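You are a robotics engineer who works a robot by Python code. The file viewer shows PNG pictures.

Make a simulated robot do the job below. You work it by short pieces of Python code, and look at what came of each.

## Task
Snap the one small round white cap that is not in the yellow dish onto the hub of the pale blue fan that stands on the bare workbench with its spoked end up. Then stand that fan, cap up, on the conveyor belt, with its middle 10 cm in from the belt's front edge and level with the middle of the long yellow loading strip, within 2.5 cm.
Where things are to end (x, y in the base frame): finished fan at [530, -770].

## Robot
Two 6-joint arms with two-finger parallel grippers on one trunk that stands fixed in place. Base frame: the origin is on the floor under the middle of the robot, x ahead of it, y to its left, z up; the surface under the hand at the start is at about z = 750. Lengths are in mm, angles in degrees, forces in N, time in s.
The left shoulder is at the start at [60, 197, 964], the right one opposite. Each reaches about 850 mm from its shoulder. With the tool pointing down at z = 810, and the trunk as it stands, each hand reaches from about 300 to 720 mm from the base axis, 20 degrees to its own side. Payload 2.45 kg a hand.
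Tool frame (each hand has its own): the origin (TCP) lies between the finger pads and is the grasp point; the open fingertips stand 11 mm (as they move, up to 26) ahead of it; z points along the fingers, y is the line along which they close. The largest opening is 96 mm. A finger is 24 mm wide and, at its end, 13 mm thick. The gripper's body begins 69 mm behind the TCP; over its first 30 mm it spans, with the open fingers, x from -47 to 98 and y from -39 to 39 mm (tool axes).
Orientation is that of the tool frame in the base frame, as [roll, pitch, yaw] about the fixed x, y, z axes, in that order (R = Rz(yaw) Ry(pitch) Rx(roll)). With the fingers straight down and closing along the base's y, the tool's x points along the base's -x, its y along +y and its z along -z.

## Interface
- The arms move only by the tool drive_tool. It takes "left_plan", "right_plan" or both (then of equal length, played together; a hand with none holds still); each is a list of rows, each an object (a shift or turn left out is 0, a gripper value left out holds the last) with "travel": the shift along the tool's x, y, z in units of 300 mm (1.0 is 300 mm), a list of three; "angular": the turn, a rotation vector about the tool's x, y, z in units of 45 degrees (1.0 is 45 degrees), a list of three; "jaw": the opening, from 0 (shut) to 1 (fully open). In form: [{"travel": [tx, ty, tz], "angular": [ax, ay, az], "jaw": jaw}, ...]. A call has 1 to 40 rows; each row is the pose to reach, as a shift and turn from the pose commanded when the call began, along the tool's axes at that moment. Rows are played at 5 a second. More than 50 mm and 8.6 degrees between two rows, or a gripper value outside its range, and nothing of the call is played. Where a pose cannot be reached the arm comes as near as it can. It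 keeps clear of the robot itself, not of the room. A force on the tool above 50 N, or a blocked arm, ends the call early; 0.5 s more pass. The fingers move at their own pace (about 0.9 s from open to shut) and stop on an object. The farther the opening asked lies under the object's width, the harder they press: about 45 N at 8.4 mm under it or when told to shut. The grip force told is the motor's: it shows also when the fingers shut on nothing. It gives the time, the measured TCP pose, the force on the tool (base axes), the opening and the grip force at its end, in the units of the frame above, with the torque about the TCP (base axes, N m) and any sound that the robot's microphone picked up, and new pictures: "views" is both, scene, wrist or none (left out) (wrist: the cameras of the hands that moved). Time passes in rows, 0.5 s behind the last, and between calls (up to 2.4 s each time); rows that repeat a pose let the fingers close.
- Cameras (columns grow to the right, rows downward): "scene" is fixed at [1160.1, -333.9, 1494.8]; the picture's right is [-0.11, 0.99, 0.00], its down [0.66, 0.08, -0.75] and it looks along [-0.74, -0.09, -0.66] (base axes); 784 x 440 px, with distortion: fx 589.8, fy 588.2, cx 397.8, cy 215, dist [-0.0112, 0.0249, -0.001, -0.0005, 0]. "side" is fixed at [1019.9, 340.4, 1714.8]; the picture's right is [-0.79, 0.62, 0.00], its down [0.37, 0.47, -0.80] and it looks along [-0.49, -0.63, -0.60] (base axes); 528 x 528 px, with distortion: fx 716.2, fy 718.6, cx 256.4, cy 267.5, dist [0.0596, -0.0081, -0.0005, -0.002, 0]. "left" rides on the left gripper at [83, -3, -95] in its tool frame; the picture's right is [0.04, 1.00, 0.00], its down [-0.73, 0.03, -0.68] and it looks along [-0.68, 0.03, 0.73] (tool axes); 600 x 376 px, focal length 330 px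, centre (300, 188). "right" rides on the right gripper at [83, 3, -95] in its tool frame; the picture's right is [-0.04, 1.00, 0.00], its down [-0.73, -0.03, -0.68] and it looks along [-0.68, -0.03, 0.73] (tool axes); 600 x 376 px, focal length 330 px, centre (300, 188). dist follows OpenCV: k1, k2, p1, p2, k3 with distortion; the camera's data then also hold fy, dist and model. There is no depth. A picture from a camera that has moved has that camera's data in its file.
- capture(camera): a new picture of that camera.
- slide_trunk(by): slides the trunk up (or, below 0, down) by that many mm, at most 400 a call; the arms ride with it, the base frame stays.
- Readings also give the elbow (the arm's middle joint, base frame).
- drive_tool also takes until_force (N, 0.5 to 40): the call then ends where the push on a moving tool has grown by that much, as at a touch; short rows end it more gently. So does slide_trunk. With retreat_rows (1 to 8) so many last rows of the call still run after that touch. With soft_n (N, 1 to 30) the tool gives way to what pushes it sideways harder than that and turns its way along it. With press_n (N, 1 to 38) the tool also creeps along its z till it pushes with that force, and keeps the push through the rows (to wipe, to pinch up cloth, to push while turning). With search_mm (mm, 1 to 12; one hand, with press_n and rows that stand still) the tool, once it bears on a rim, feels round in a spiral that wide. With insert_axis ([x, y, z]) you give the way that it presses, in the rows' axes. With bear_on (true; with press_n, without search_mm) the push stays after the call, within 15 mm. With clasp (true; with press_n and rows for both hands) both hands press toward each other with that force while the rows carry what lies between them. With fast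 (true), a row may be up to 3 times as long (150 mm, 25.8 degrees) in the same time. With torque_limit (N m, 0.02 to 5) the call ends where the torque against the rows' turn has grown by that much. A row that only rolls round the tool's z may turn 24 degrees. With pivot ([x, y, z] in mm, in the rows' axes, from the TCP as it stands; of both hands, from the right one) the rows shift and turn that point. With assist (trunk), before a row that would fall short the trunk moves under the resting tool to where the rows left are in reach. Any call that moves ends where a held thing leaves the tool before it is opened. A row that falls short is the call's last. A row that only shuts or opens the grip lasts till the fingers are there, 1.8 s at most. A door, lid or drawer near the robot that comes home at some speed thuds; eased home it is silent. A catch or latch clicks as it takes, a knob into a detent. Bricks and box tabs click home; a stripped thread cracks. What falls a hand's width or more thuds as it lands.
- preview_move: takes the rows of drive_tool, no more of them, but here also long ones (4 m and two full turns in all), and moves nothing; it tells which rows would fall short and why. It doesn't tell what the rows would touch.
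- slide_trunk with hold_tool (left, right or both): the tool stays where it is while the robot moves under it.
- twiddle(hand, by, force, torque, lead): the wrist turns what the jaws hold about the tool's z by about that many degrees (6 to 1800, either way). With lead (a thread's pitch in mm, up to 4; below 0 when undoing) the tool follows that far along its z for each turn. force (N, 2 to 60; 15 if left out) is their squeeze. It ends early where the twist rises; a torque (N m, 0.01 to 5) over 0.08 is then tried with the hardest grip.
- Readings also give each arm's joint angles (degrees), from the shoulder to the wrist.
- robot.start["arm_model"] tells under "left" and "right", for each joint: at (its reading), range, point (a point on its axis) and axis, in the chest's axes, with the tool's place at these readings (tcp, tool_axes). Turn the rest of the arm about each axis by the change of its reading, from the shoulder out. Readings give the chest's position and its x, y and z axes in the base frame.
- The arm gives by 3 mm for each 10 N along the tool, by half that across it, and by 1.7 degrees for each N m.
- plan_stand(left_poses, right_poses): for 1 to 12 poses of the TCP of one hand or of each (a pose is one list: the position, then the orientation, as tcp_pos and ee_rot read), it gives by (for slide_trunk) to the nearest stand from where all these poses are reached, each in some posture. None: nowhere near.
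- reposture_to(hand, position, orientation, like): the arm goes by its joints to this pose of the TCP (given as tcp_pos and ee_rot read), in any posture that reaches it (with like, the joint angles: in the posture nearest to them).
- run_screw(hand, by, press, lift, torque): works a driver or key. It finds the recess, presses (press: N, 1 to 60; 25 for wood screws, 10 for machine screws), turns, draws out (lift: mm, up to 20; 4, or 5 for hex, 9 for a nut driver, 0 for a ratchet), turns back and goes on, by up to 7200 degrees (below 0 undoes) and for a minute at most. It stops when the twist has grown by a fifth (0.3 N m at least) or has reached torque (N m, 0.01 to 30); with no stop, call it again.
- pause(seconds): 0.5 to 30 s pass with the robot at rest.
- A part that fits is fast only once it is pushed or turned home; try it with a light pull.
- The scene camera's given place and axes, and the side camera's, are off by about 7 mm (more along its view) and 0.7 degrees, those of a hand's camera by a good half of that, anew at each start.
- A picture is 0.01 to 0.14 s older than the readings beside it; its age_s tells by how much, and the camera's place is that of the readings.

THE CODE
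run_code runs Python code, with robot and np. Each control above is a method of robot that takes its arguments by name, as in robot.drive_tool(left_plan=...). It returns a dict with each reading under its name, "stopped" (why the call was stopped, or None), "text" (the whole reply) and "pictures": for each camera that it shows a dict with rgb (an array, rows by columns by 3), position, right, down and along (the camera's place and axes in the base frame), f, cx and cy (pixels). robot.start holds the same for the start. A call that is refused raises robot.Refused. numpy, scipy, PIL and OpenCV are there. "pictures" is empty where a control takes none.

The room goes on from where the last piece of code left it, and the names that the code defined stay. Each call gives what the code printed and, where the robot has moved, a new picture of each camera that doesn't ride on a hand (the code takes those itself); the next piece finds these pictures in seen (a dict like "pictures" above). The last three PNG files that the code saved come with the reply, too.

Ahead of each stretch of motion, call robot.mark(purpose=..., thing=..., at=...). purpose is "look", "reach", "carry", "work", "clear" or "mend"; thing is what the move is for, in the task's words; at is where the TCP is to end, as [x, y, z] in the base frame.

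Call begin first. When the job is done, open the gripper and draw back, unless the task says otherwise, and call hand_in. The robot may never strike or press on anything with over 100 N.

Request:
begin()

```text
The code runs in /workdir/runs/start0.
t: 0.0
left_tcp_pos: [433.3, -66.9, 1096.4]
left_ee_rot: [-179.9, -0.1, -180.0]
left_ft_force: [0.1, -0.2, -0.2]
left_wrist_torque: [0.01, -0.02, 0.0]
left_gripper_width: 95.9
left_grasp_force: 0.1
left_joint angles: [-44.8, 38.8, 0.0, 57.3, -14.2, 97.9, 44.6]
left_elbow: [230.1, 121.1, 1247.7]
right_tcp_pos: [322.5, -370.1, 1099.2]
right_ee_rot: [180.0, 0.0, 179.9]
right_ft_force: [-0.4, 0.4, 0.7]
right_wrist_torque: [-0.01, -0.01, -0.02]
right_gripper_width: 95.9
right_grasp_force: 0.0
right_joint angles: [8.5, -8.9, 0.0, 94.1, -19.8, 91.6, -9.6]
right_elbow: [42.3, -309.0, 1278.7]
trunk travel left (down, up): [-439.0, 151.0]
chest position: [0.5, -1.4, 961.6]
chest axes: [[1.0, -0.0004, -0.0004], [0.0004, 1.0, 0.0], [0.0004, 0.0, 1.0]]
at 0 s; pictures: scene, side
```

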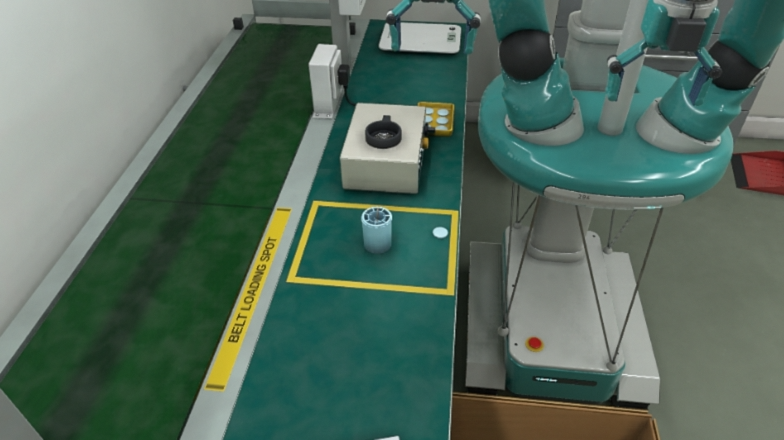

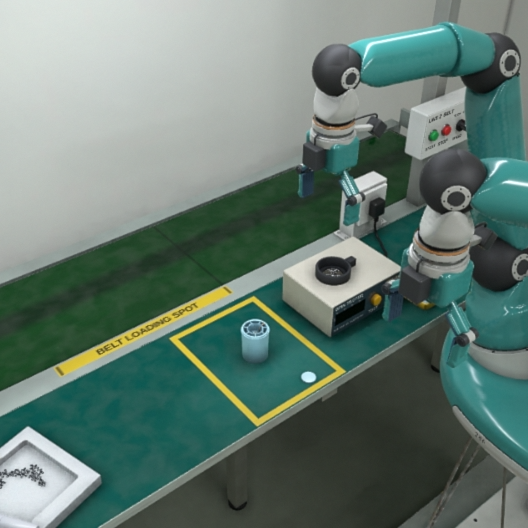

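```python
import json
from PIL import Image
import cv2
s=robot.start
for k,v in s.items():
    if k=='pictures':
        for c,p in v.items(): print(c,{kk:(vv if kk!='rgb' else vv.shape) for kk,vv in p.items()})
    else: print(k,v)
r=robot.capture(camera='right'); print(r.keys())
for c,p in r['pictures'].items(): print(c,{kk:(vv if kk!='rgb' else vv.shape) for kk,vv in p.items()})
R0=r['pictures']['right']
L0=robot.capture(camera='left')['pictures']['left']
Image.fromarray(R0['rgb']).resize((1200,752),Image.LANCZOS).save('r0.png')
Image.fromarray(L0['rgb']).resize((1200,752),Image.LANCZOS).save('l0.png')
```

```text
stopped None
text t: 0.0
left_tcp_pos: [433.3, -66.9, 1096.4]
left_ee_rot: [-179.9, -0.1, -180.0]
left_ft_force: [0.1, -0.2, -0.2]
left_wrist_torque: [0.01, -0.02, 0.0]
left_gripper_width: 95.9
left_grasp_force: 0.1
left_joint angles: [-44.8, 38.8, 0.0, 57.3, -14.2, 97.9, 44.6]
left_elbow: [230.1, 121.1, 1247.7]
right_tcp_pos: [322.5, -370.1, 1099.2]
right_ee_rot: [180.0, 0.0, 179.9]
right_ft_force: [-0.4, 0.4, 0.7]
right_wrist_torque: [-0.01, -0.01, -0.02]
right_gripper_width: 95.9
right_grasp_force: 0.0
right_joint angles: [8.5, -8.9, 0.0, 94.1, -19.8, 91.6, -9.6]
right_elbow: [42.3, -309.0, 1278.7]
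trunk travel left (down, up): [-439.0, 151.0]
chest position: [0.5, -1.4, 961.6]
chest axes: [[1.0, -0.0004, -0.0004], [0.0004, 1.0, 0.0], [0.0004, 0.0, 1.0]]
t 0.0
left_tcp_pos [433.3, -66.9, 1096.4]
left_ee_rot [-179.9, -0.1, -180.0]
left_ft_force [0.1, -0.2, -0.2]
left_wrist_torque [0.01, -0.02, 0.0]
left_gripper_width 95.9
left_grasp_force 0.1
left_joint angles [-44.8, 38.8, 0.0, 57.3, -14.2, 97.9, 44.6]
left_elbow [230.1, 121.1, 1247.7]
right_tcp_pos [322.5, -370.1, 1099.2]
right_ee_rot [180.0, 0.0, 179.9]
right_ft_force [-0.4, 0.4, 0.7]
right_wrist_torque [-0.01, -0.01, -0.02]
right_gripper_width 95.9
right_grasp_force 0.0
right_joint angles [8.5, -8.9, 0.0, 94.1, -19.8, 91.6, -9.6]
right_elbow [42.3, -309.0, 1278.7]
trunk travel left (down, up) [-439.0, 151.0]
chest position [0.5, -1.4, 961.6]
chest axes [[1.0, -0.0004, -0.0004], [0.0004, 1.0, 0.0], [0.0004, 0.0, 1.0]]
scene {'position': array([1160.1, -333.9, 1494.8]), 'right': array([-0.1138,  0.9935,  0.    ]), 'down': array([ 0.6596,  0.0755, -0.7478]), 'along': array([-0.743 , -0.0851, -0.6639]), 'f': 589.8, 'cx': 397.8, 'cy': 215.0, 'fy': 588.2, 'dist': array([-0.0112,  0.0249, -0.001 , -0.0005,  0.    ]), 'model': 'radial', 'age_s': 0.122, 'rgb': (440, 784, 3)}
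right {'position': array([ 240.7, -365.7, 1193.6]), 'right': array([ 4.250e-02,  9.991e-01, -5.000e-04]), 'down': array([ 0.7335, -0.0308,  0.679 ]), 'along': array([ 0.6783, -0.0292, -0.7343]), 'f': 330.5, 'cx': 300.0, 'cy': 188.0, 'age_s': 0.044, 'rgb': (376, 600, 3)}
left {'position': array([ 349.9,  -68. , 1189.6]), 'right': array([-0.0405,  0.9992, -0.0015]), 'down': array([0.7332, 0.0307, 0.6792]), 'along': array([ 0.6787,  0.0264, -0.7339]), 'f': 330.5, 'cx': 300.0, 'cy': 188.0, 'age_s': 0.018, 'rgb': (376, 600, 3)}
side {'position': array([1019.9,  340.4, 1714.8]), 'right': array([-0.7862,  0.618 ,  0.    ]), 'down': array([ 0.3731,  0.4746, -0.7972]), 'along': array([-0.4927, -0.6267, -0.6037]), 'f': 716.2, 'cx': 256.4, 'cy': 267.5, 'fy': 718.6, 'dist': array([ 0.0596, -0.0081, -0.0005, -0.002 ,  0.    ]), 'model': 'radial', 'age_s': 0.114, 'rgb': (528, 528, 3)}
arm_model {'left': {'at': [-44.78, 38.83, 0.0, 57.31, -14.2, 97.92, 44.59], 'range': [[-129.0, 129.0], [-84.0, 118.0], [0.0, 0.0], [2.0, 147.0], [-164.0, 164.0], [-115.0, 115.0], [-172.0, 172.0]], 'point': [[59.7, 143.0, -147.0], [59.6, 197.2, 1.5], [104.3, 182.4, 90.2], [228.1, 121.8, 283.0], [295.2, 68.0, 329.9], [432.1, -66.7, 357.0], [432.2, -66.8, 287.0]], 'axis': [[-0.0004, 0.3429, 0.9394], [0.7045, 0.6668, -0.2431], [0.0, 0.0, 0.0], [0.7045, 0.6668, -0.2431], [-0.7057, 0.6945, -0.1399], [0.7015, 0.7127, -0.0002], [-0.0015, 0.0017, 1.0]], 'slides': [False, False, False, False, False, False, False], 'tcp': [432.4, -67.0, 135.4], 'tool_axes': [[-1.0, -0.0008, -0.0014], [-0.0008, 1.0, -0.0017], [0.0015, -0.0017, -1.0]]}, 'right': {'at': [8.51, -8.89, 0.0, 94.08, -19.83, 91.61, -9.6], 'range': [[-129.0, 129.0], [-84.0, 118.0], [0.0, 0.0], [2.0, 147.0], [-164.0, 164.0], [-115.0, 115.0], [-172.0, 172.0]],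 'point': [[59.7, -142.9, -147.0], [59.6, -197.2, 1.5], [44.2, -229.0, 95.5], [43.0, -310.1, 318.2], [130.0, -337.1, 354.2], [321.1, -369.5, 359.8], [321.1, -369.5, 289.8]], 'axis': [[0.0004, 0.3429, -0.9394], [0.1478, 0.929, 0.3392], [0.0, 0.0, 0.0], [0.1478, 0.929, 0.3392], [0.9855, -0.1672, 0.0286], [0.1673, 0.9859, 0.0001], [0.0005, 0.0, -1.0]], 'slides': [False, False, False, False, False, False, False], 'tcp': [321.2, -369.5, 138.2], 'tool_axes': [[-1.0, 0.0005, -0.0005], [0.0005, 1.0, 0.0], [0.0005, 0.0, -1.0]]}}
dict_keys(['stopped', 'text', 'taken', 'pictures'])
right {'position': array([ 240.7, -365.7, 1193.6]), 'right': array([ 4.250e-02,  9.991e-01, -5.000e-04]), 'down': array([ 0.7335, -0.0308,  0.679 ]), 'along': array([ 0.6783, -0.0292, -0.7343]), 'f': 330.5, 'cx': 300.0, 'cy': 188.0, 'age_s': 0.044, 'rgb': (376, 600, 3)}
at 0 s; pictures: r0.png, l0.png
```

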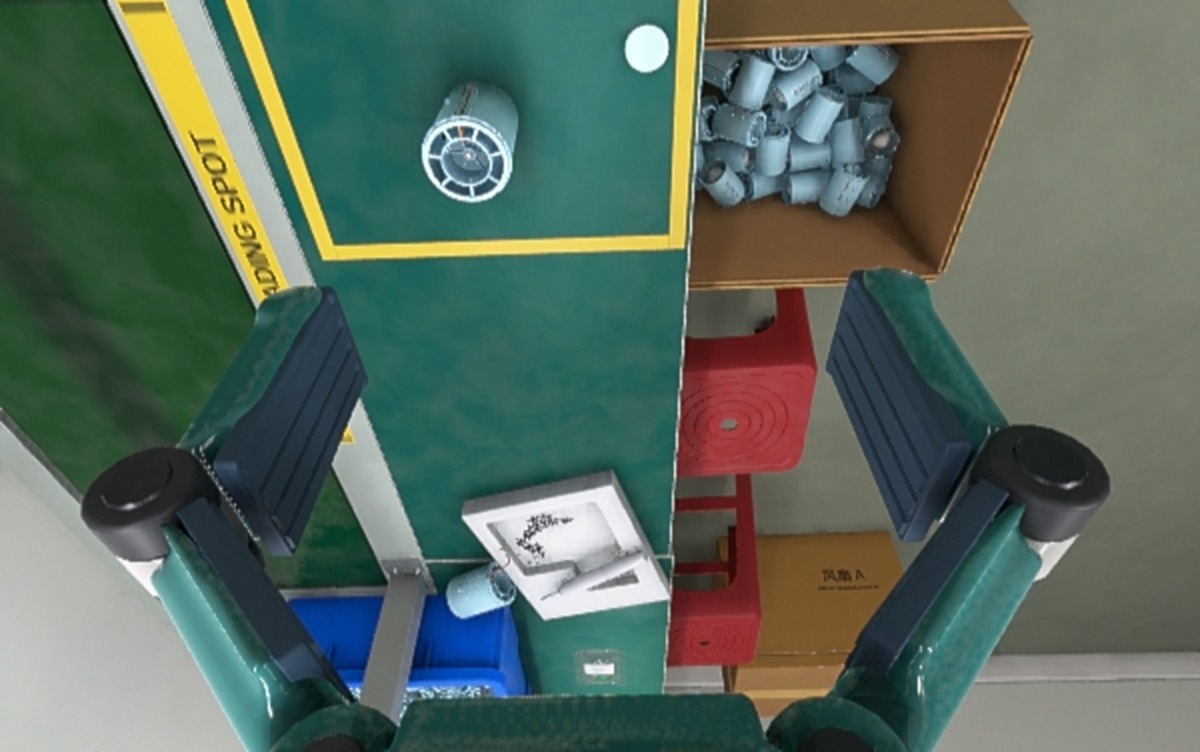

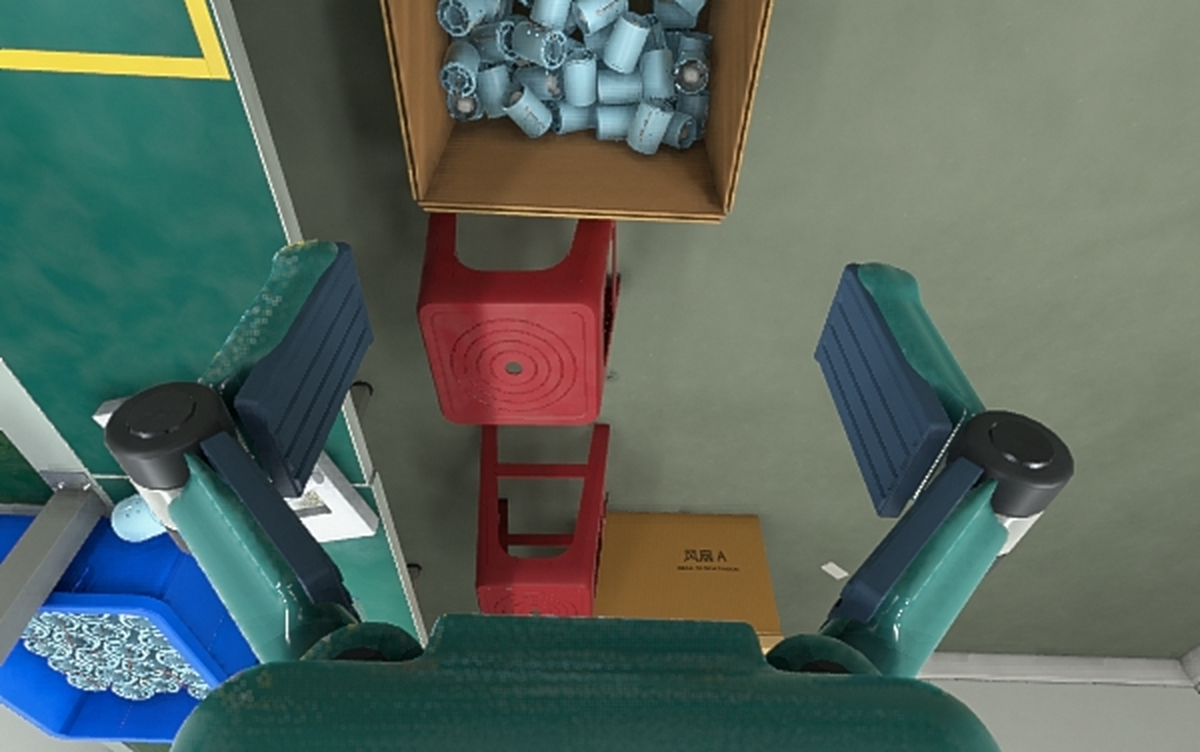

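```python
from scipy.spatial.transform import Rotation as Rot
def ray(p,u,v):
    fy=p.get('fy',p['f'])
    if 'dist' in p:
        K=np.array([[p['f'],0,p['cx']],[0,fy,p['cy']],[0,0,1.]])
        x,y=cv2.undistortPoints(np.array([[[u,v]]],float),K,np.array(p['dist'],float))[0,0]
    else: x,y=(u-p['cx'])/p['f'],(v-p['cy'])/fy
    d=np.array(p['right'])*x+np.array(p['down'])*y+np.array(p['along'])
    return np.array(p['position'],float),d/np.linalg.norm(d)
def onz(p,u,v,z):
    o,d=ray(p,u,v); return o+d*(z-o[2])/d[2]
def proj(p,X):
    X=np.atleast_2d(X)-np.array(p['position']); M=np.array([p['right'],p['down'],p['along']])
    c=X@M.T; fy=p.get('fy',p['f'])
    K=np.array([[p['f'],0,p['cx']],[0,fy,p['cy']],[0,0,1.]])
    return cv2.projectPoints(c,np.zeros(3),np.zeros(3),K,np.array(p.get('dist',np.zeros(5)),float))[0][:,0]
def tri(obs):
    A=np.zeros((3,3));b=np.zeros(3)
    rs=[ray(*o) for o in obs]
    for o,d in rs:
        P=np.eye(3)-np.outer(d,d);A+=P;b+=P@o
    X=np.linalg.solve(A,b)
    return X,[round(float(np.linalg.norm(np.cross(X-o,d))),1) for o,d in rs]
def crop(p,u0,v0,u1,v1,k,name=None):
    im=Image.fromarray(p['rgb'] if isinstance(p,dict) else p).crop((u0,v0,u1,v1)).resize(((u1-u0)*k,(v1-v0)*k),Image.BICUBIC)
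    if name: im.save(name)
    return im
def avg(cam,n=6):
    ps=[robot.capture(camera=cam)['pictures'][cam] for i in range(n)]
    p=dict(ps[-1]); p['rgb']=np.mean([q['rgb'].astype(float) for q in ps],0).round().astype(np.uint8); return p
S0=avg('scene');D0=avg('side');R0=avg('right')
crop(S0,340,190,460,270,10,'a.png');crop(D0,220,300,340,400,10,'b.png');crop(R0,190,0,350,120,8,'c.png')
```

```text
at 0 s; pictures: a.png, b.png, c.png
```

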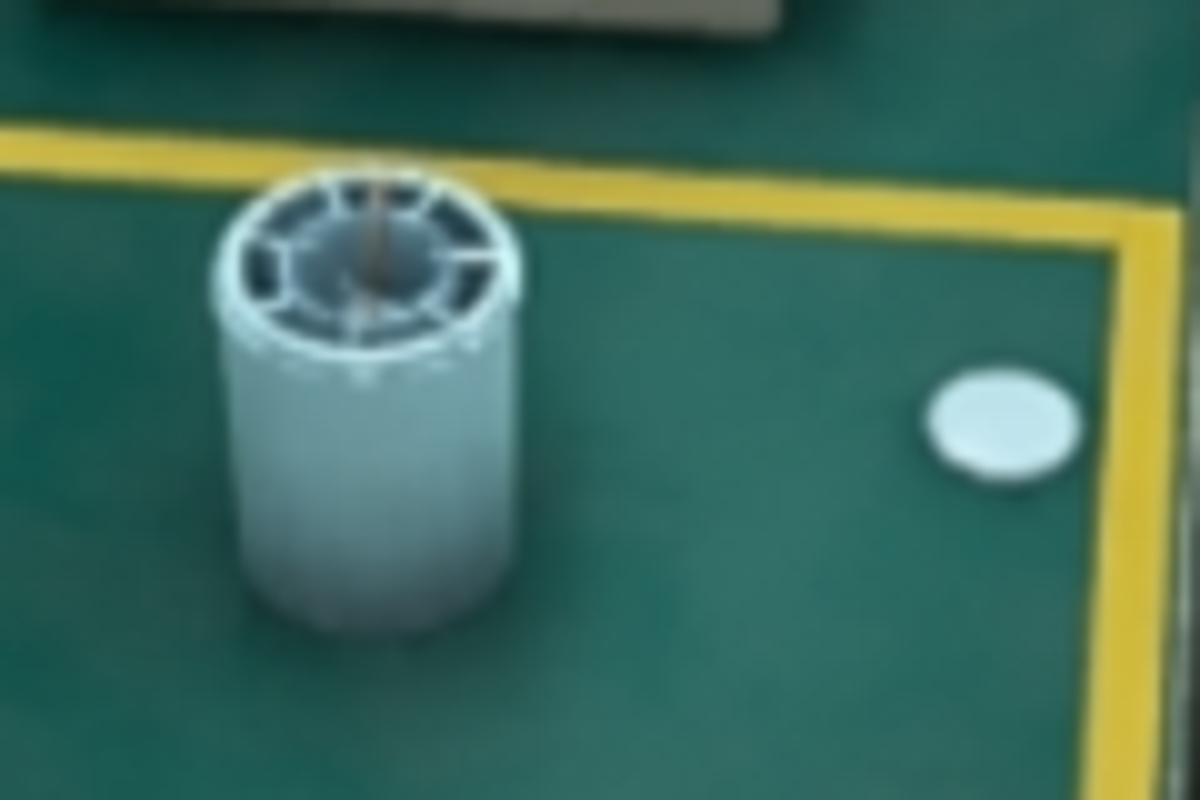

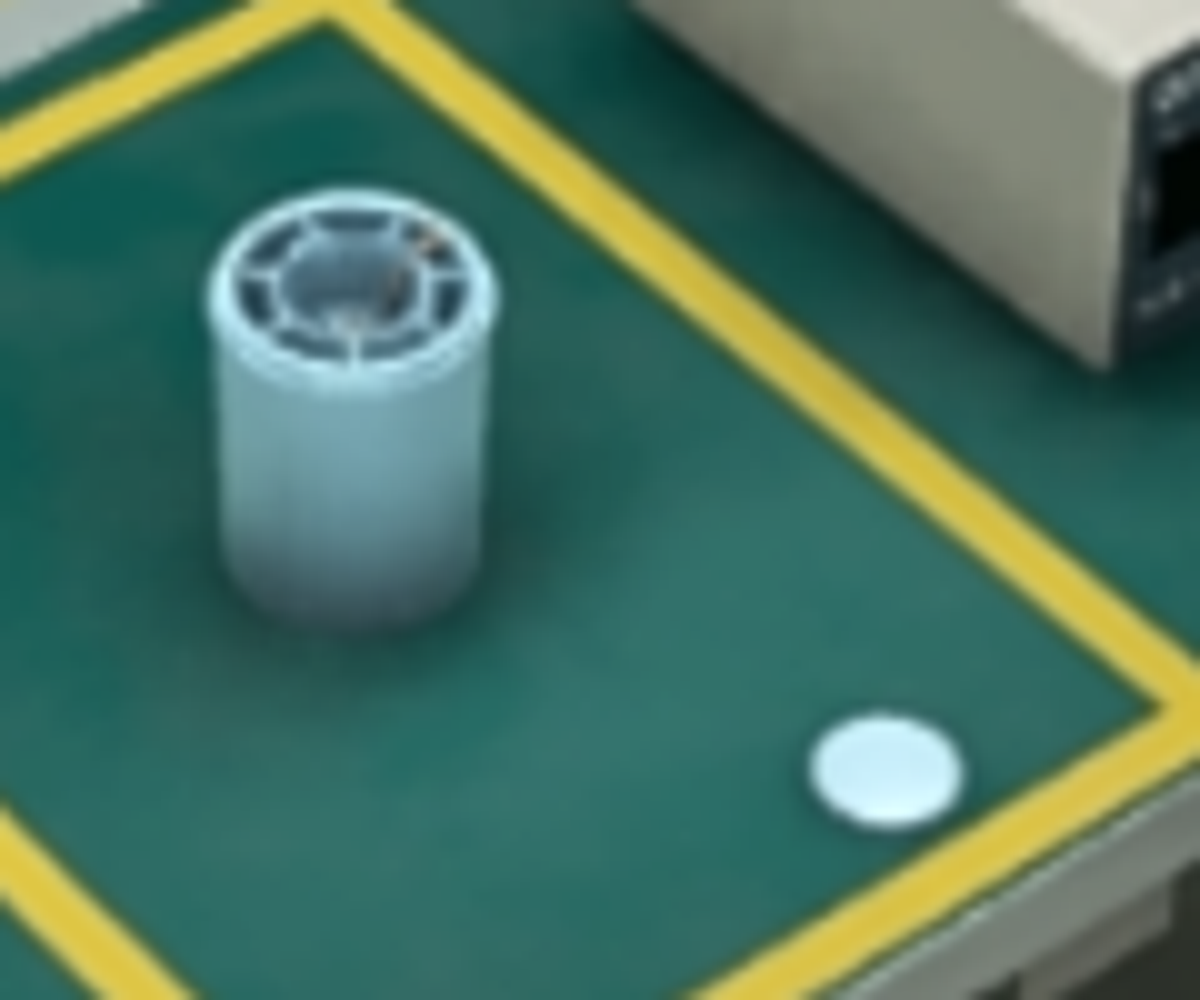

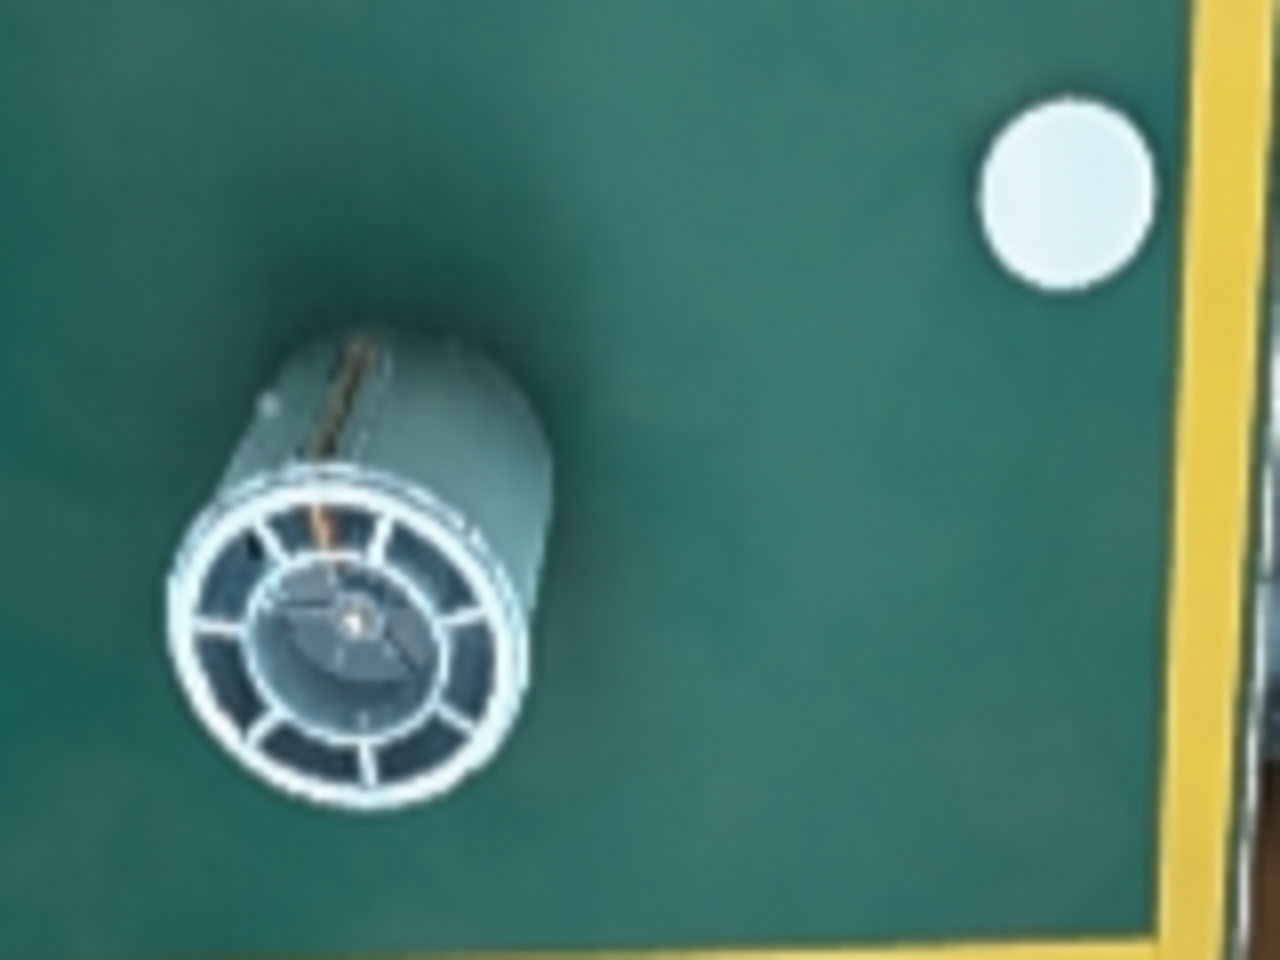

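```python
cap=[(S0,340+100.4,190+42.3),(D0,220+88.6,300+77),(R0,190+1067/8,193/8)]
fan=[(S0,340+36.8,190+26.2),(D0,220+35.3,300+28.3),(R0,190+346/8,648/8)]
for o in (cap,fan):
    print(tri(o),tri(o[:2]),tri([o[0],o[2]]),tri(o[1:]))
for o in cap: print(onz(*o,754))
for o in fan: print(onz(*o,825))
crop(S0,190,190,470,410,5,'a.png');crop(D0,40,270,360,440,4,'b.png');crop(R0,40,0,360,240,4,'c.png')
```

```text
(array([ 367.82150457, -341.68619674,  752.13382989]), [4.2, 6.1, 3.7]) (array([ 355.33913837, -345.78509275,  739.33429571]), [0.9, 0.9]) (array([ 370.78864881, -344.17574045,  755.15154798]), [1.7, 1.7]) (array([ 368.31528759, -338.93419815,  753.5521422 ]), [4.5, 4.5])
(array([ 407.44987569, -452.11686629,  816.64263353]), [4.5, 6.6, 3.7]) (array([ 394.09738236, -458.65693192,  802.82777671]), [0.7, 0.7]) (array([ 410.80497083, -454.42045936,  818.40214896]), [1.8, 1.8]) (array([ 407.27963406, -448.3140817 ,  819.68128775]), [4.5, 4.5])
[ 369.71488169 -345.89149062  754.        ]
[ 366.34037985 -334.69927711  754.        ]
[ 371.06310575 -342.4131752   754.        ]
[ 417.65038087 -455.00927393  825.        ]
[ 410.09219029 -438.51756573  825.        ]
[ 407.70299024 -451.09126616  825.        ]
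at 0 s; pictures: a.png, b.png, c.png
```

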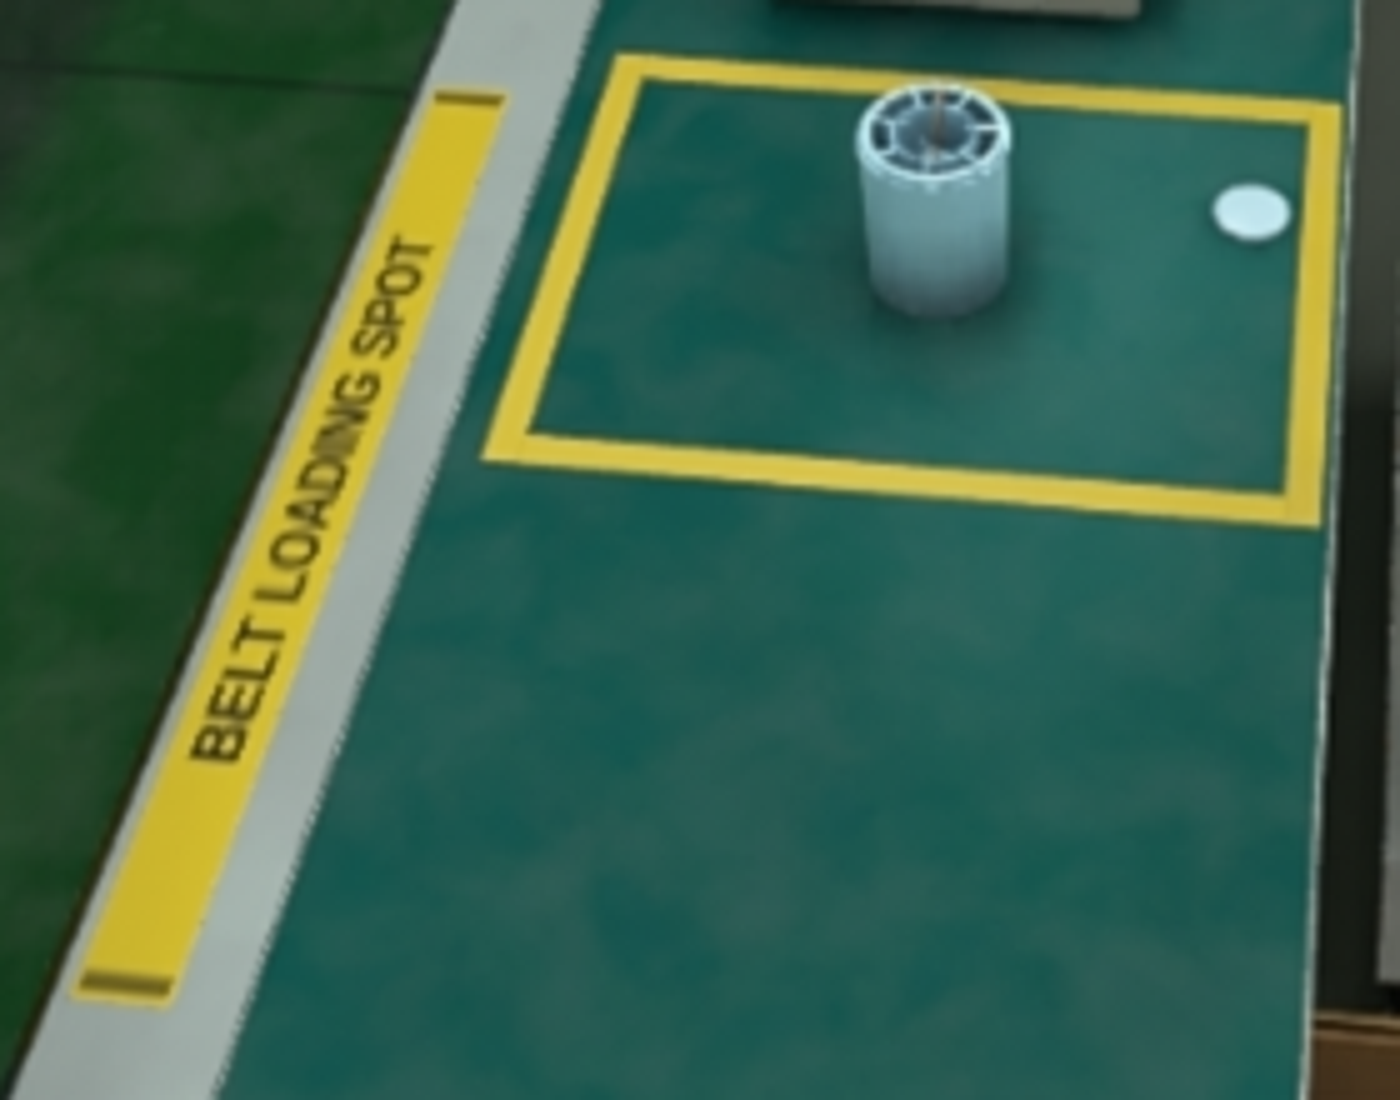

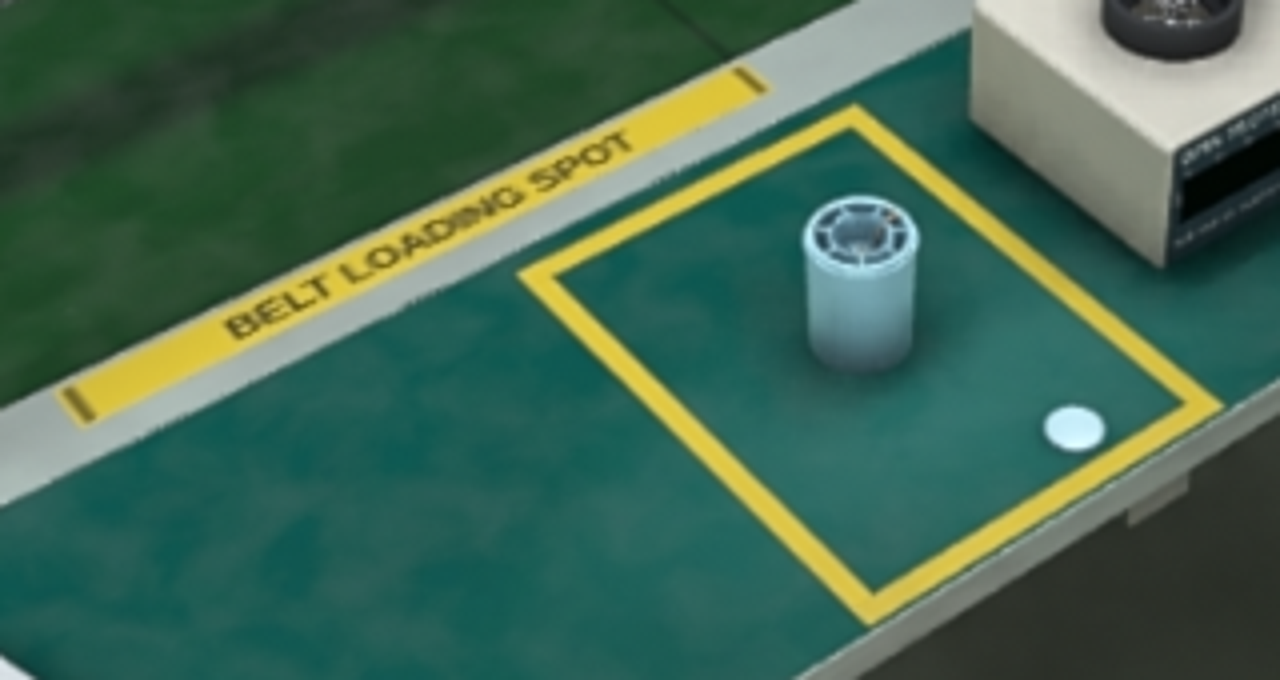

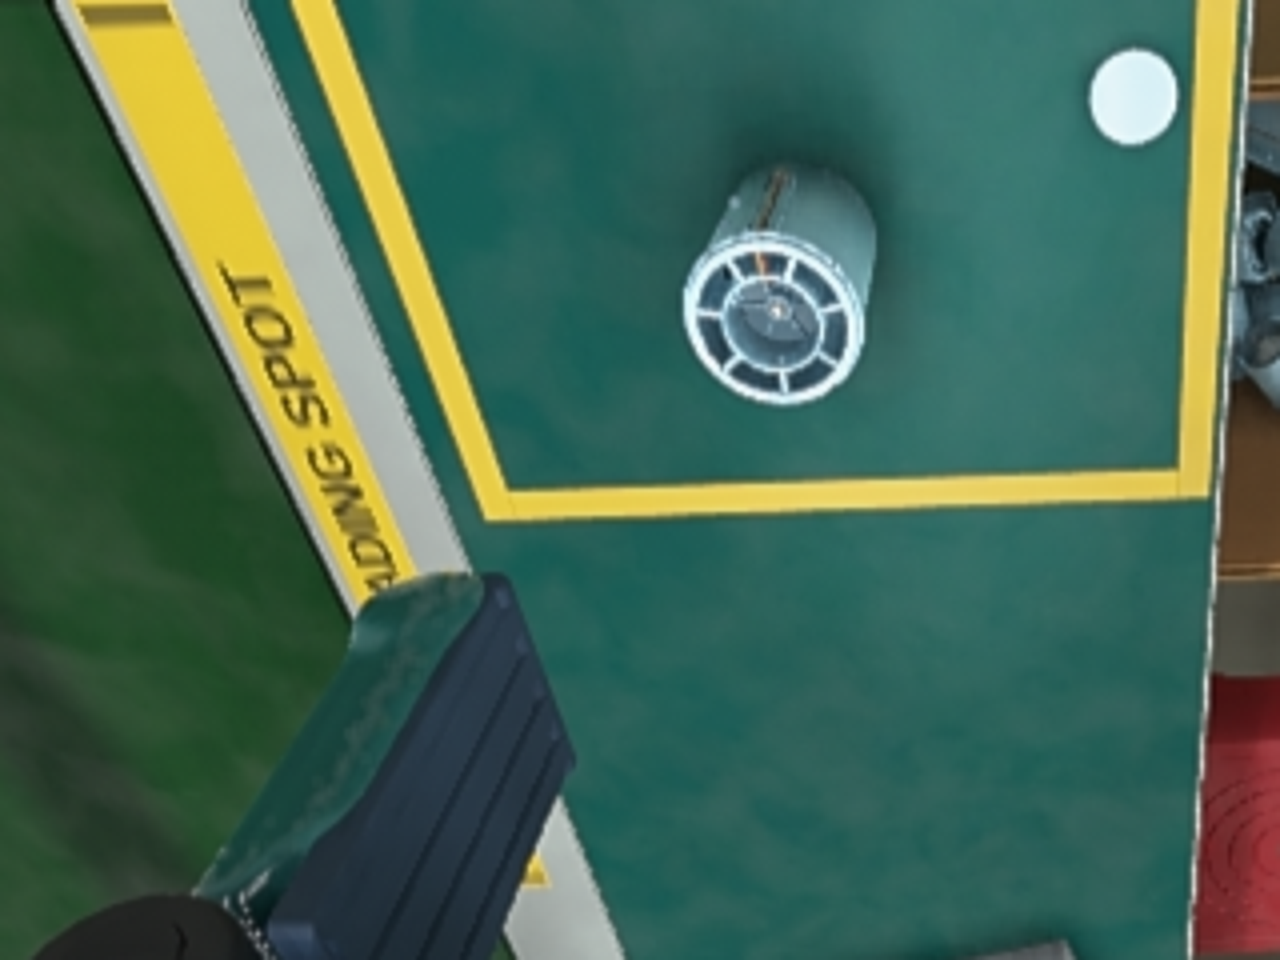

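```python
from scipy.optimize import least_squares
def S_(x,y): return (190+x/5,190+y/5)
def D_(x,y): return (40+x/4,270+y/4)
def R_(x,y): return (40+x/4,y/4)
pts={
 'sq_a':dict(S=S_(617,53),D=D_(856,102)),
 'sq_b':dict(S=S_(1343,103),D=D_(1226,405)),
 'sq_c':dict(S=S_(1319,527),D=D_(871,627),R=R_(1208,496)),
 'sq_d':dict(S=S_(480,460),D=D_(515,273),R=R_(486,521)),
 'sq_ci':dict(S=S_(1284,494),D=D_(875,594),R=R_(1178,467)),
 'sq_di':dict(S=S_(528,433),D=D_(554,277),R=R_(507,490)),
 'st_a':dict(S=S_(468,98),D=D_(750,80),R=R_(126,15)),
 'st_b':dict(S=S_(125,984),D=D_(80,405)),
 'st_bc':dict(S=S_(171,1008),D=D_(83,429),R=R_(551,886)),
 'cap':dict(S=cap[0][1:],D=cap[1][1:],R=cap[2][1:]),
 'fan':dict(S=fan[0][1:],D=fan[1][1:],R=fan[2][1:]),
 'tester_bot':dict(S=S_(1140,16),D=D_(1163,268)),
 'tester_top':dict(S=(418.5,165),D=D_(1173,150)),
}
cams=dict(S=S0,D=D0,R=R0)
def adj(p,q):
    p=dict(p);Rm=Rot.from_rotvec(np.radians(q[3:6])).as_matrix()
    p['position']=np.array(p['position'])+q[:3]
    for k in('right','down','along'):p[k]=Rm@np.array(p[k])
    return p
names=list(pts)
X0=np.array([tri([(cams[c],*uv) for c,uv in pts[n].items()])[0] for n in names])
def res(x):
    cs={c:adj(cams[c],x[6*i:6*i+6]) for i,c in enumerate('SDR')}
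    X=x[18:].reshape(-1,3);o=[]
    for n,P in zip(names,X):
        for c,uv in pts[n].items(): o+=list((proj(cs[c],P)[0]-uv)/0.5)
        if n.startswith('sq') or n=='tester_bot': o.append((P[2]-750)/1.0)
    for i,(a,b) in enumerate([(5,.45),(5,.45),(2.5,.25)]): o+=list(x[6*i:6*i+3]/a)+list(x[6*i+3:6*i+6]/b)
    return np.array(o)
f=least_squares(res,np.r_[np.zeros(18),X0.ravel()])
np.set_printoptions(precision=2,suppress=True)
print(f.cost,f.x[:18].reshape(3,6))
for n,P in zip(names,f.x[18:].reshape(-1,3)): print(n,P)
qS,qD,qR=f.x[:18].reshape(3,6)
Sa,Da=adj(S0,qS),adj(D0,qD)
def ori(az,th):
    a,t=np.radians(az),np.radians(th)
    h=np.array([np.cos(a),np.sin(a),0]);z=h*np.sin(t)+np.array([0,0,-np.cos(t)]);x=-h*np.cos(t)+np.array([0,0,-np.sin(t)])
    return np.c_[x,np.cross(z,x),z]
def eul(M): return list(Rot.from_matrix(M).as_euler('xyz',degrees=True))
for th in (30,35,40,45,50):
    r=robot.plan_stand(right_poses=[[530,-770,800]+eul(ori(-52,th)),[408,-452,795]+eul(ori(-60,th))])
    print(th,r['text'])
crop(S0,320,80,480,200,7,'a.png');crop(D0,100,180,420,360,4,'b.png')
```

```text
17.638016468400036 [[-3.24  2.36  2.34 -0.26 -0.33 -0.34]
 [ 1.54 -1.47  3.05 -0.23 -0.42 -0.05]
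 [ 0.42 -0.22 -1.17  0.07  0.07  0.12]]
sq_a [ 304.05 -593.66  749.89]
sq_b [ 305.34 -310.59  749.8 ]
sq_c [ 517.28 -311.52  749.42]
sq_d [ 517.14 -594.44  749.9 ]
sq_ci [ 504.32 -323.86  749.57]
sq_di [ 503.41 -581.3   749.8 ]
st_a [ 336.53 -644.65  749.7 ]
st_b [ 723.92 -646.55  749.36]
st_bc [ 730.16 -630.84  749.92]
cap [ 371.34 -341.97  751.57]
fan [ 410.81 -452.12  816.96]
tester_bot [ 265.42 -393.86  751.59]
tester_top [ 268.56 -392.93  827.99]
30 by: None
35 by: None
40 by: None
45 by: 0.0
50 by: 0.0
at 0 s; pictures: scene, side, a.png, b.png
```

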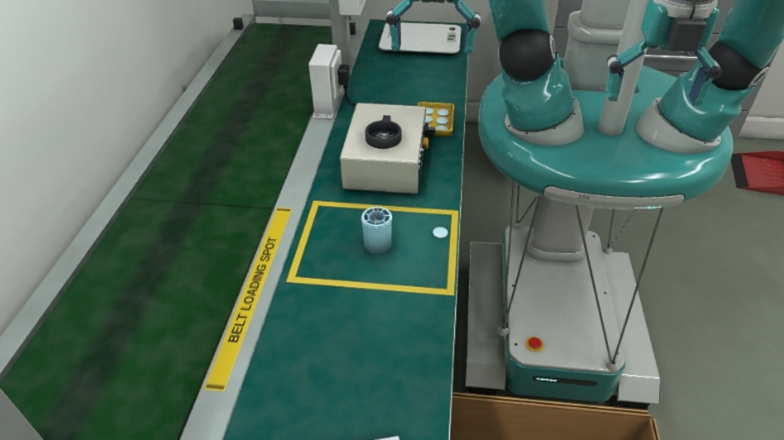

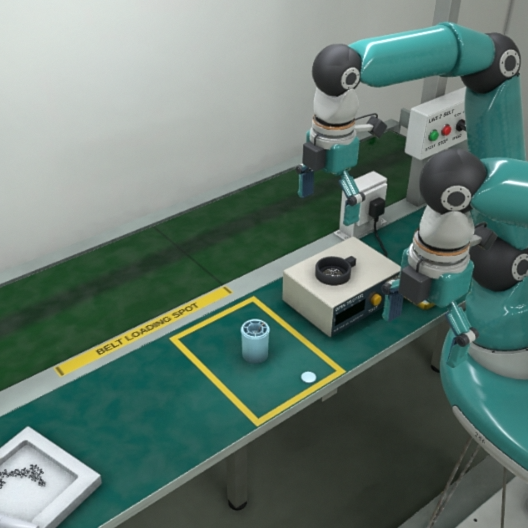

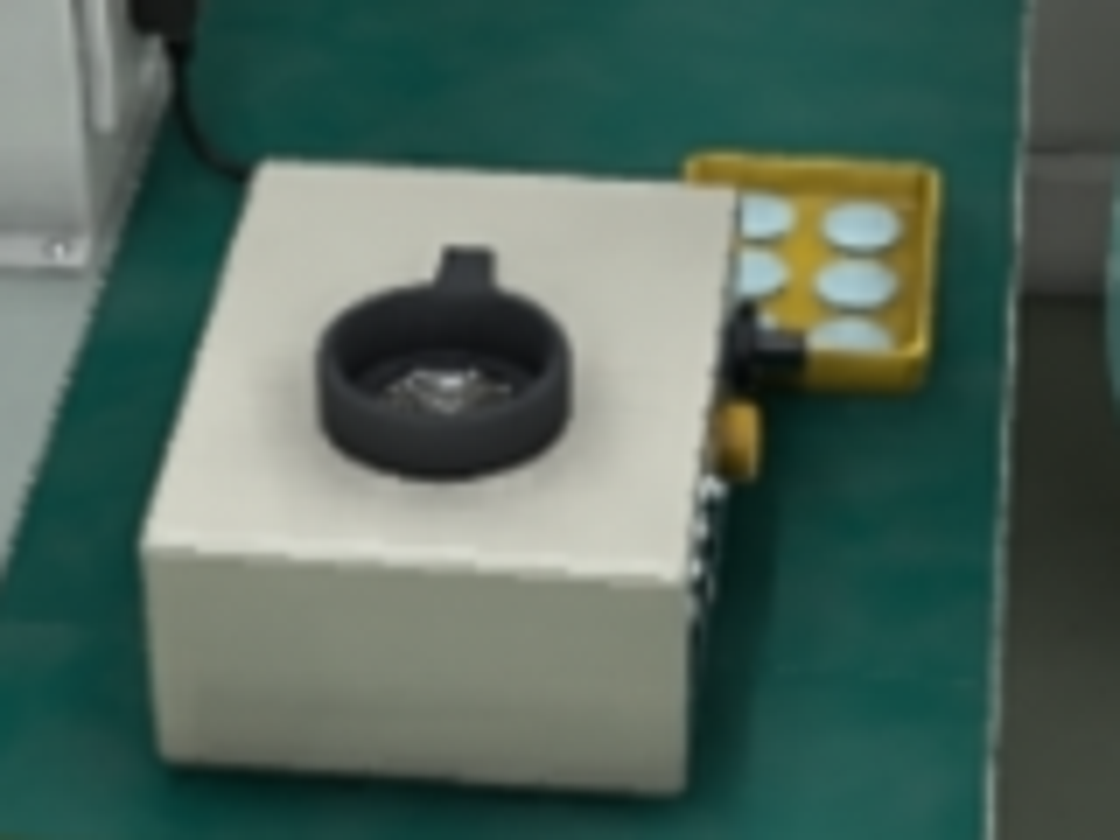

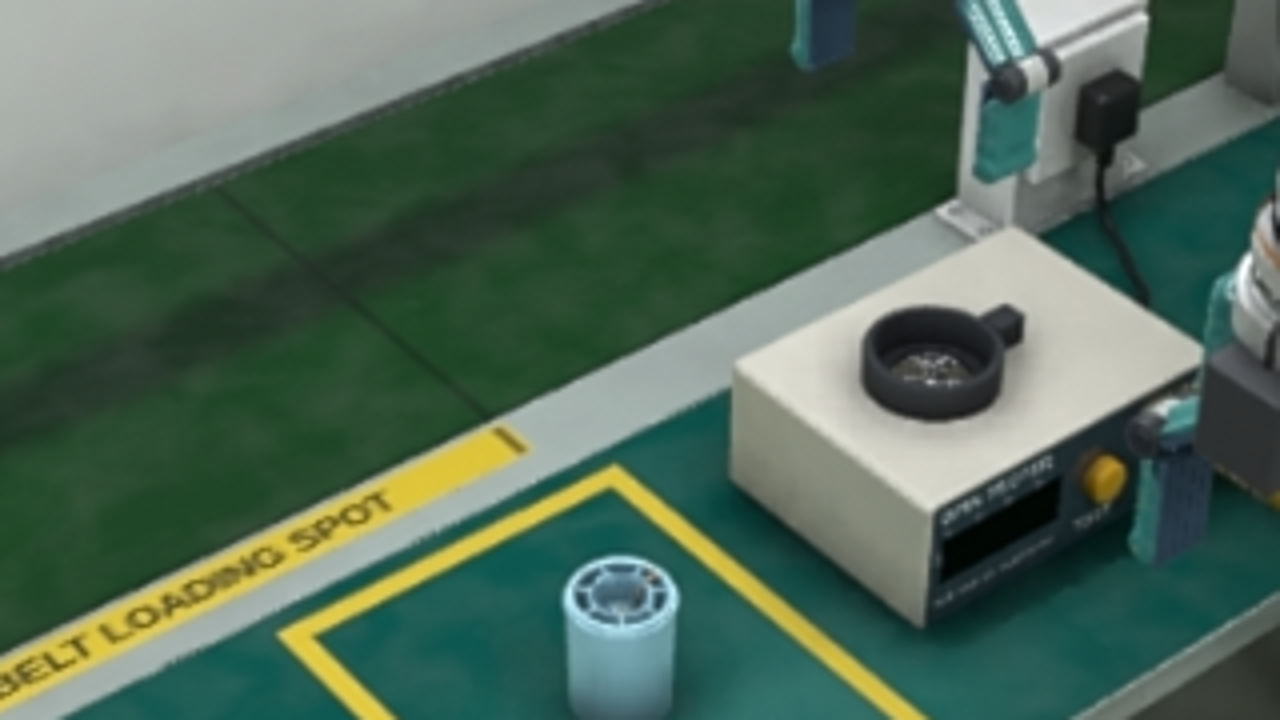

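```python
from scipy.spatial.transform import Slerp
def Rof(r): return Rot.from_euler('xyz',r['right_ee_rot'],degrees=True).as_matrix()
st=dict(p=np.array(s['right_tcp_pos']),R=Rof(s),jaw=1.0,last=s)
def rows_of(poses):
    out=[]
    for P,M,j in poses:
        d=dict(travel=[float(v) for v in st['R'].T@(np.array(P)-st['p'])/300],angular=[float(v) for v in Rot.from_matrix(st['R'].T@M).as_rotvec(degrees=True)/45])
        if j is not None: d['jaw']=float(np.clip(j,0,1))
        out.append(d)
    return out
def ease(t): return 0.5*(t*t*(3-2*t))+0.5*t
def line(P,M,n,jaw=None,p0=None,M0=None,j0=None,e=ease):
    p0=st['p'] if p0 is None else np.array(p0,float);M0=st['R'] if M0 is None else M0;j0=st['jaw'] if j0 is None else j0
    sl=Slerp([0,1],Rot.from_matrix([M0,M]));o=[]
    for i in range(1,n+1):
        t=e(i/n);o.append((p0+(np.array(P)-p0)*t,sl(min(t,1)).as_matrix(),None if jaw is None else j0+(jaw-j0)*t))
    return o
def show(r):
    print('t',r['t'],'stop:',r['stopped'],'| pos',r['right_tcp_pos'],'rot',r['right_ee_rot'],'F',r['right_ft_force'],'T',r['right_wrist_torque'],'w',r['right_gripper_width'],'g',r['right_grasp_force'],'q',r['right_joint angles'],'chest',r['chest position'])
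    known=('t:','left_','right_','trunk','chest')
    for l in r['text'].split('\n'):
        if not l.startswith(known): print('   >',l)
def go(poses,**kw):
    r=robot.drive_tool(right_plan=rows_of(poses),**kw);show(r)
    if r['stopped'] or 'press_n' in kw or 'soft_n' in kw: st['p'],st['R']=np.array(r['right_tcp_pos']),Rof(r)
    else: st['p'],st['R']=np.array(poses[-1][0],float),poses[-1][1]
    js=[j for _,_,j in poses if j is not None]
    if js: st['jaw']=js[-1]
    st['last']=r;return r
MD=ori(-40,0)
ps=line([370,-342,880],MD,9,jaw=0.44)
print(robot.preview_move(right_plan=rows_of(ps))['text'])
robot.mark(purpose='reach',thing='small round white cap',at=[371,-342,776])
r1=go(ps)
R1=avg('right');Image.fromarray(R1['rgb']).resize((1200,752),Image.LANCZOS).save('a.png')
print(proj(R1,[[371,-342,752],[411,-452,817]]))
```

```text
every row is in reach
t 2.5 stop: None | pos [368.1, -340.7, 879.7] rot [-179.9, -0.1, 140.0] F [-0.1, -0.4, -0.2] T [0.02, 0.02, -0.01] w 42.2 g 0.6 q [15.8, 6.7, 0.0, 121.6, -25.9, 49.1, 40.8] chest [0.5, -1.4, 961.6]
   > right joints allow a turn about the tool's z of: [130.0, -210.0]
[[300.81  57.7 ]
 [226.61 232.98]]
at 2 s; pictures: scene, side, a.png
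```

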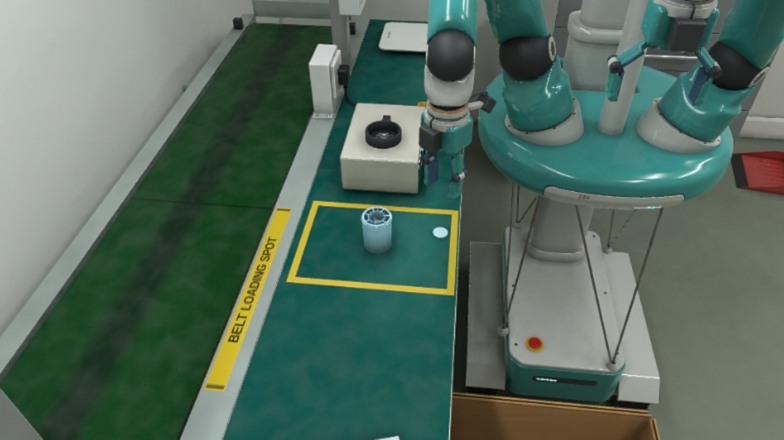

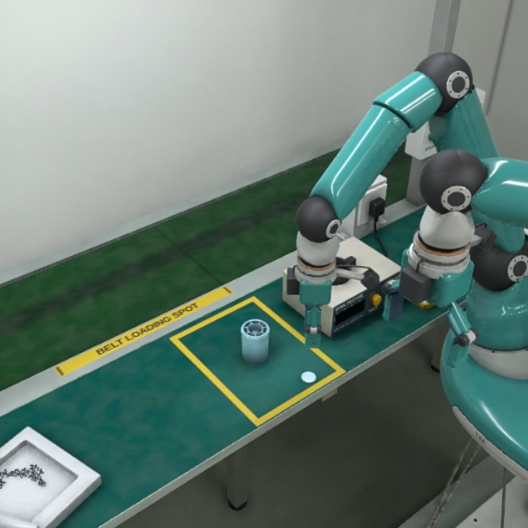

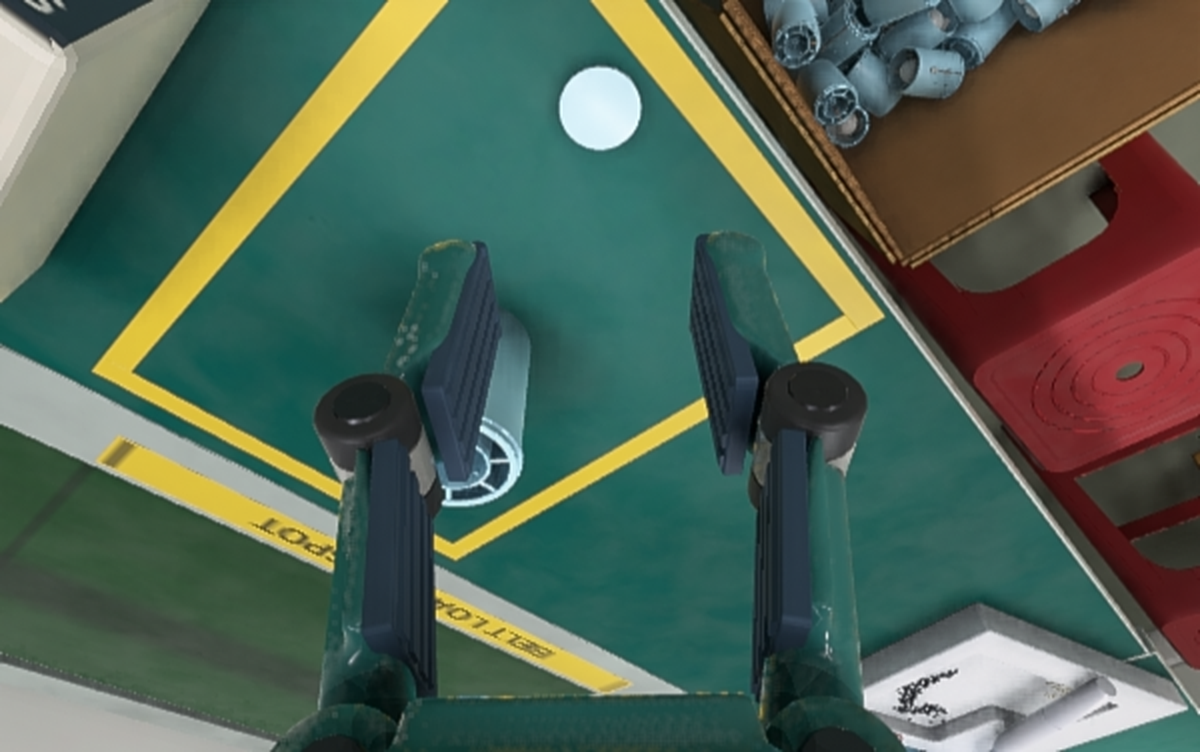

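```python
def campose(p): return np.array(p['position']),np.array([p['right'],p['down'],p['along']]).T
for p,r in ((R0,s),(R1,r1)):
    c,M=campose(p);Rt=Rof(r);print(Rt.T@(c-np.array(r['right_tcp_pos'])),(Rt.T@M).T.round(4).tolist())
print([k for k in r1])
print(robot.capture(camera='right')['text'])
np.set_printoptions(precision=3,suppress=True)
crop(R1,270,25,330,85,14,'a.png');crop(R1,190,105,400,290,6,'b.png');crop(R1,30,130,460,360,3,'c.png')
```

```text
[ 81.81   4.26 -94.4 ] [[-0.0408, 0.9992, 0.0005], [-0.7336, -0.0295, -0.679], [-0.6783, -0.028, 0.7343]]
[ 82.79   3.87 -93.46] [[-0.0396, 0.9991, -0.0004], [-0.7333, -0.0294, -0.6793], [-0.6788, -0.0267, 0.7339]]
['stopped', 'text', 't', 'left_tcp_pos', 'left_ee_rot', 'left_ft_force', 'left_wrist_torque', 'left_gripper_width', 'left_grasp_force', 'left_joint angles', 'left_elbow', 'right_tcp_pos', 'right_ee_rot', 'right_ft_force', 'right_wrist_torque', 'right_gripper_width', 'right_grasp_force', 'right_joint angles', 'right_elbow', "right joints allow a turn about the tool's z of", 'trunk travel left (down, up)', 'chest position', 'chest axes', 'pictures']
taken
at 2 s; pictures: a.png, b.png, c.png
```

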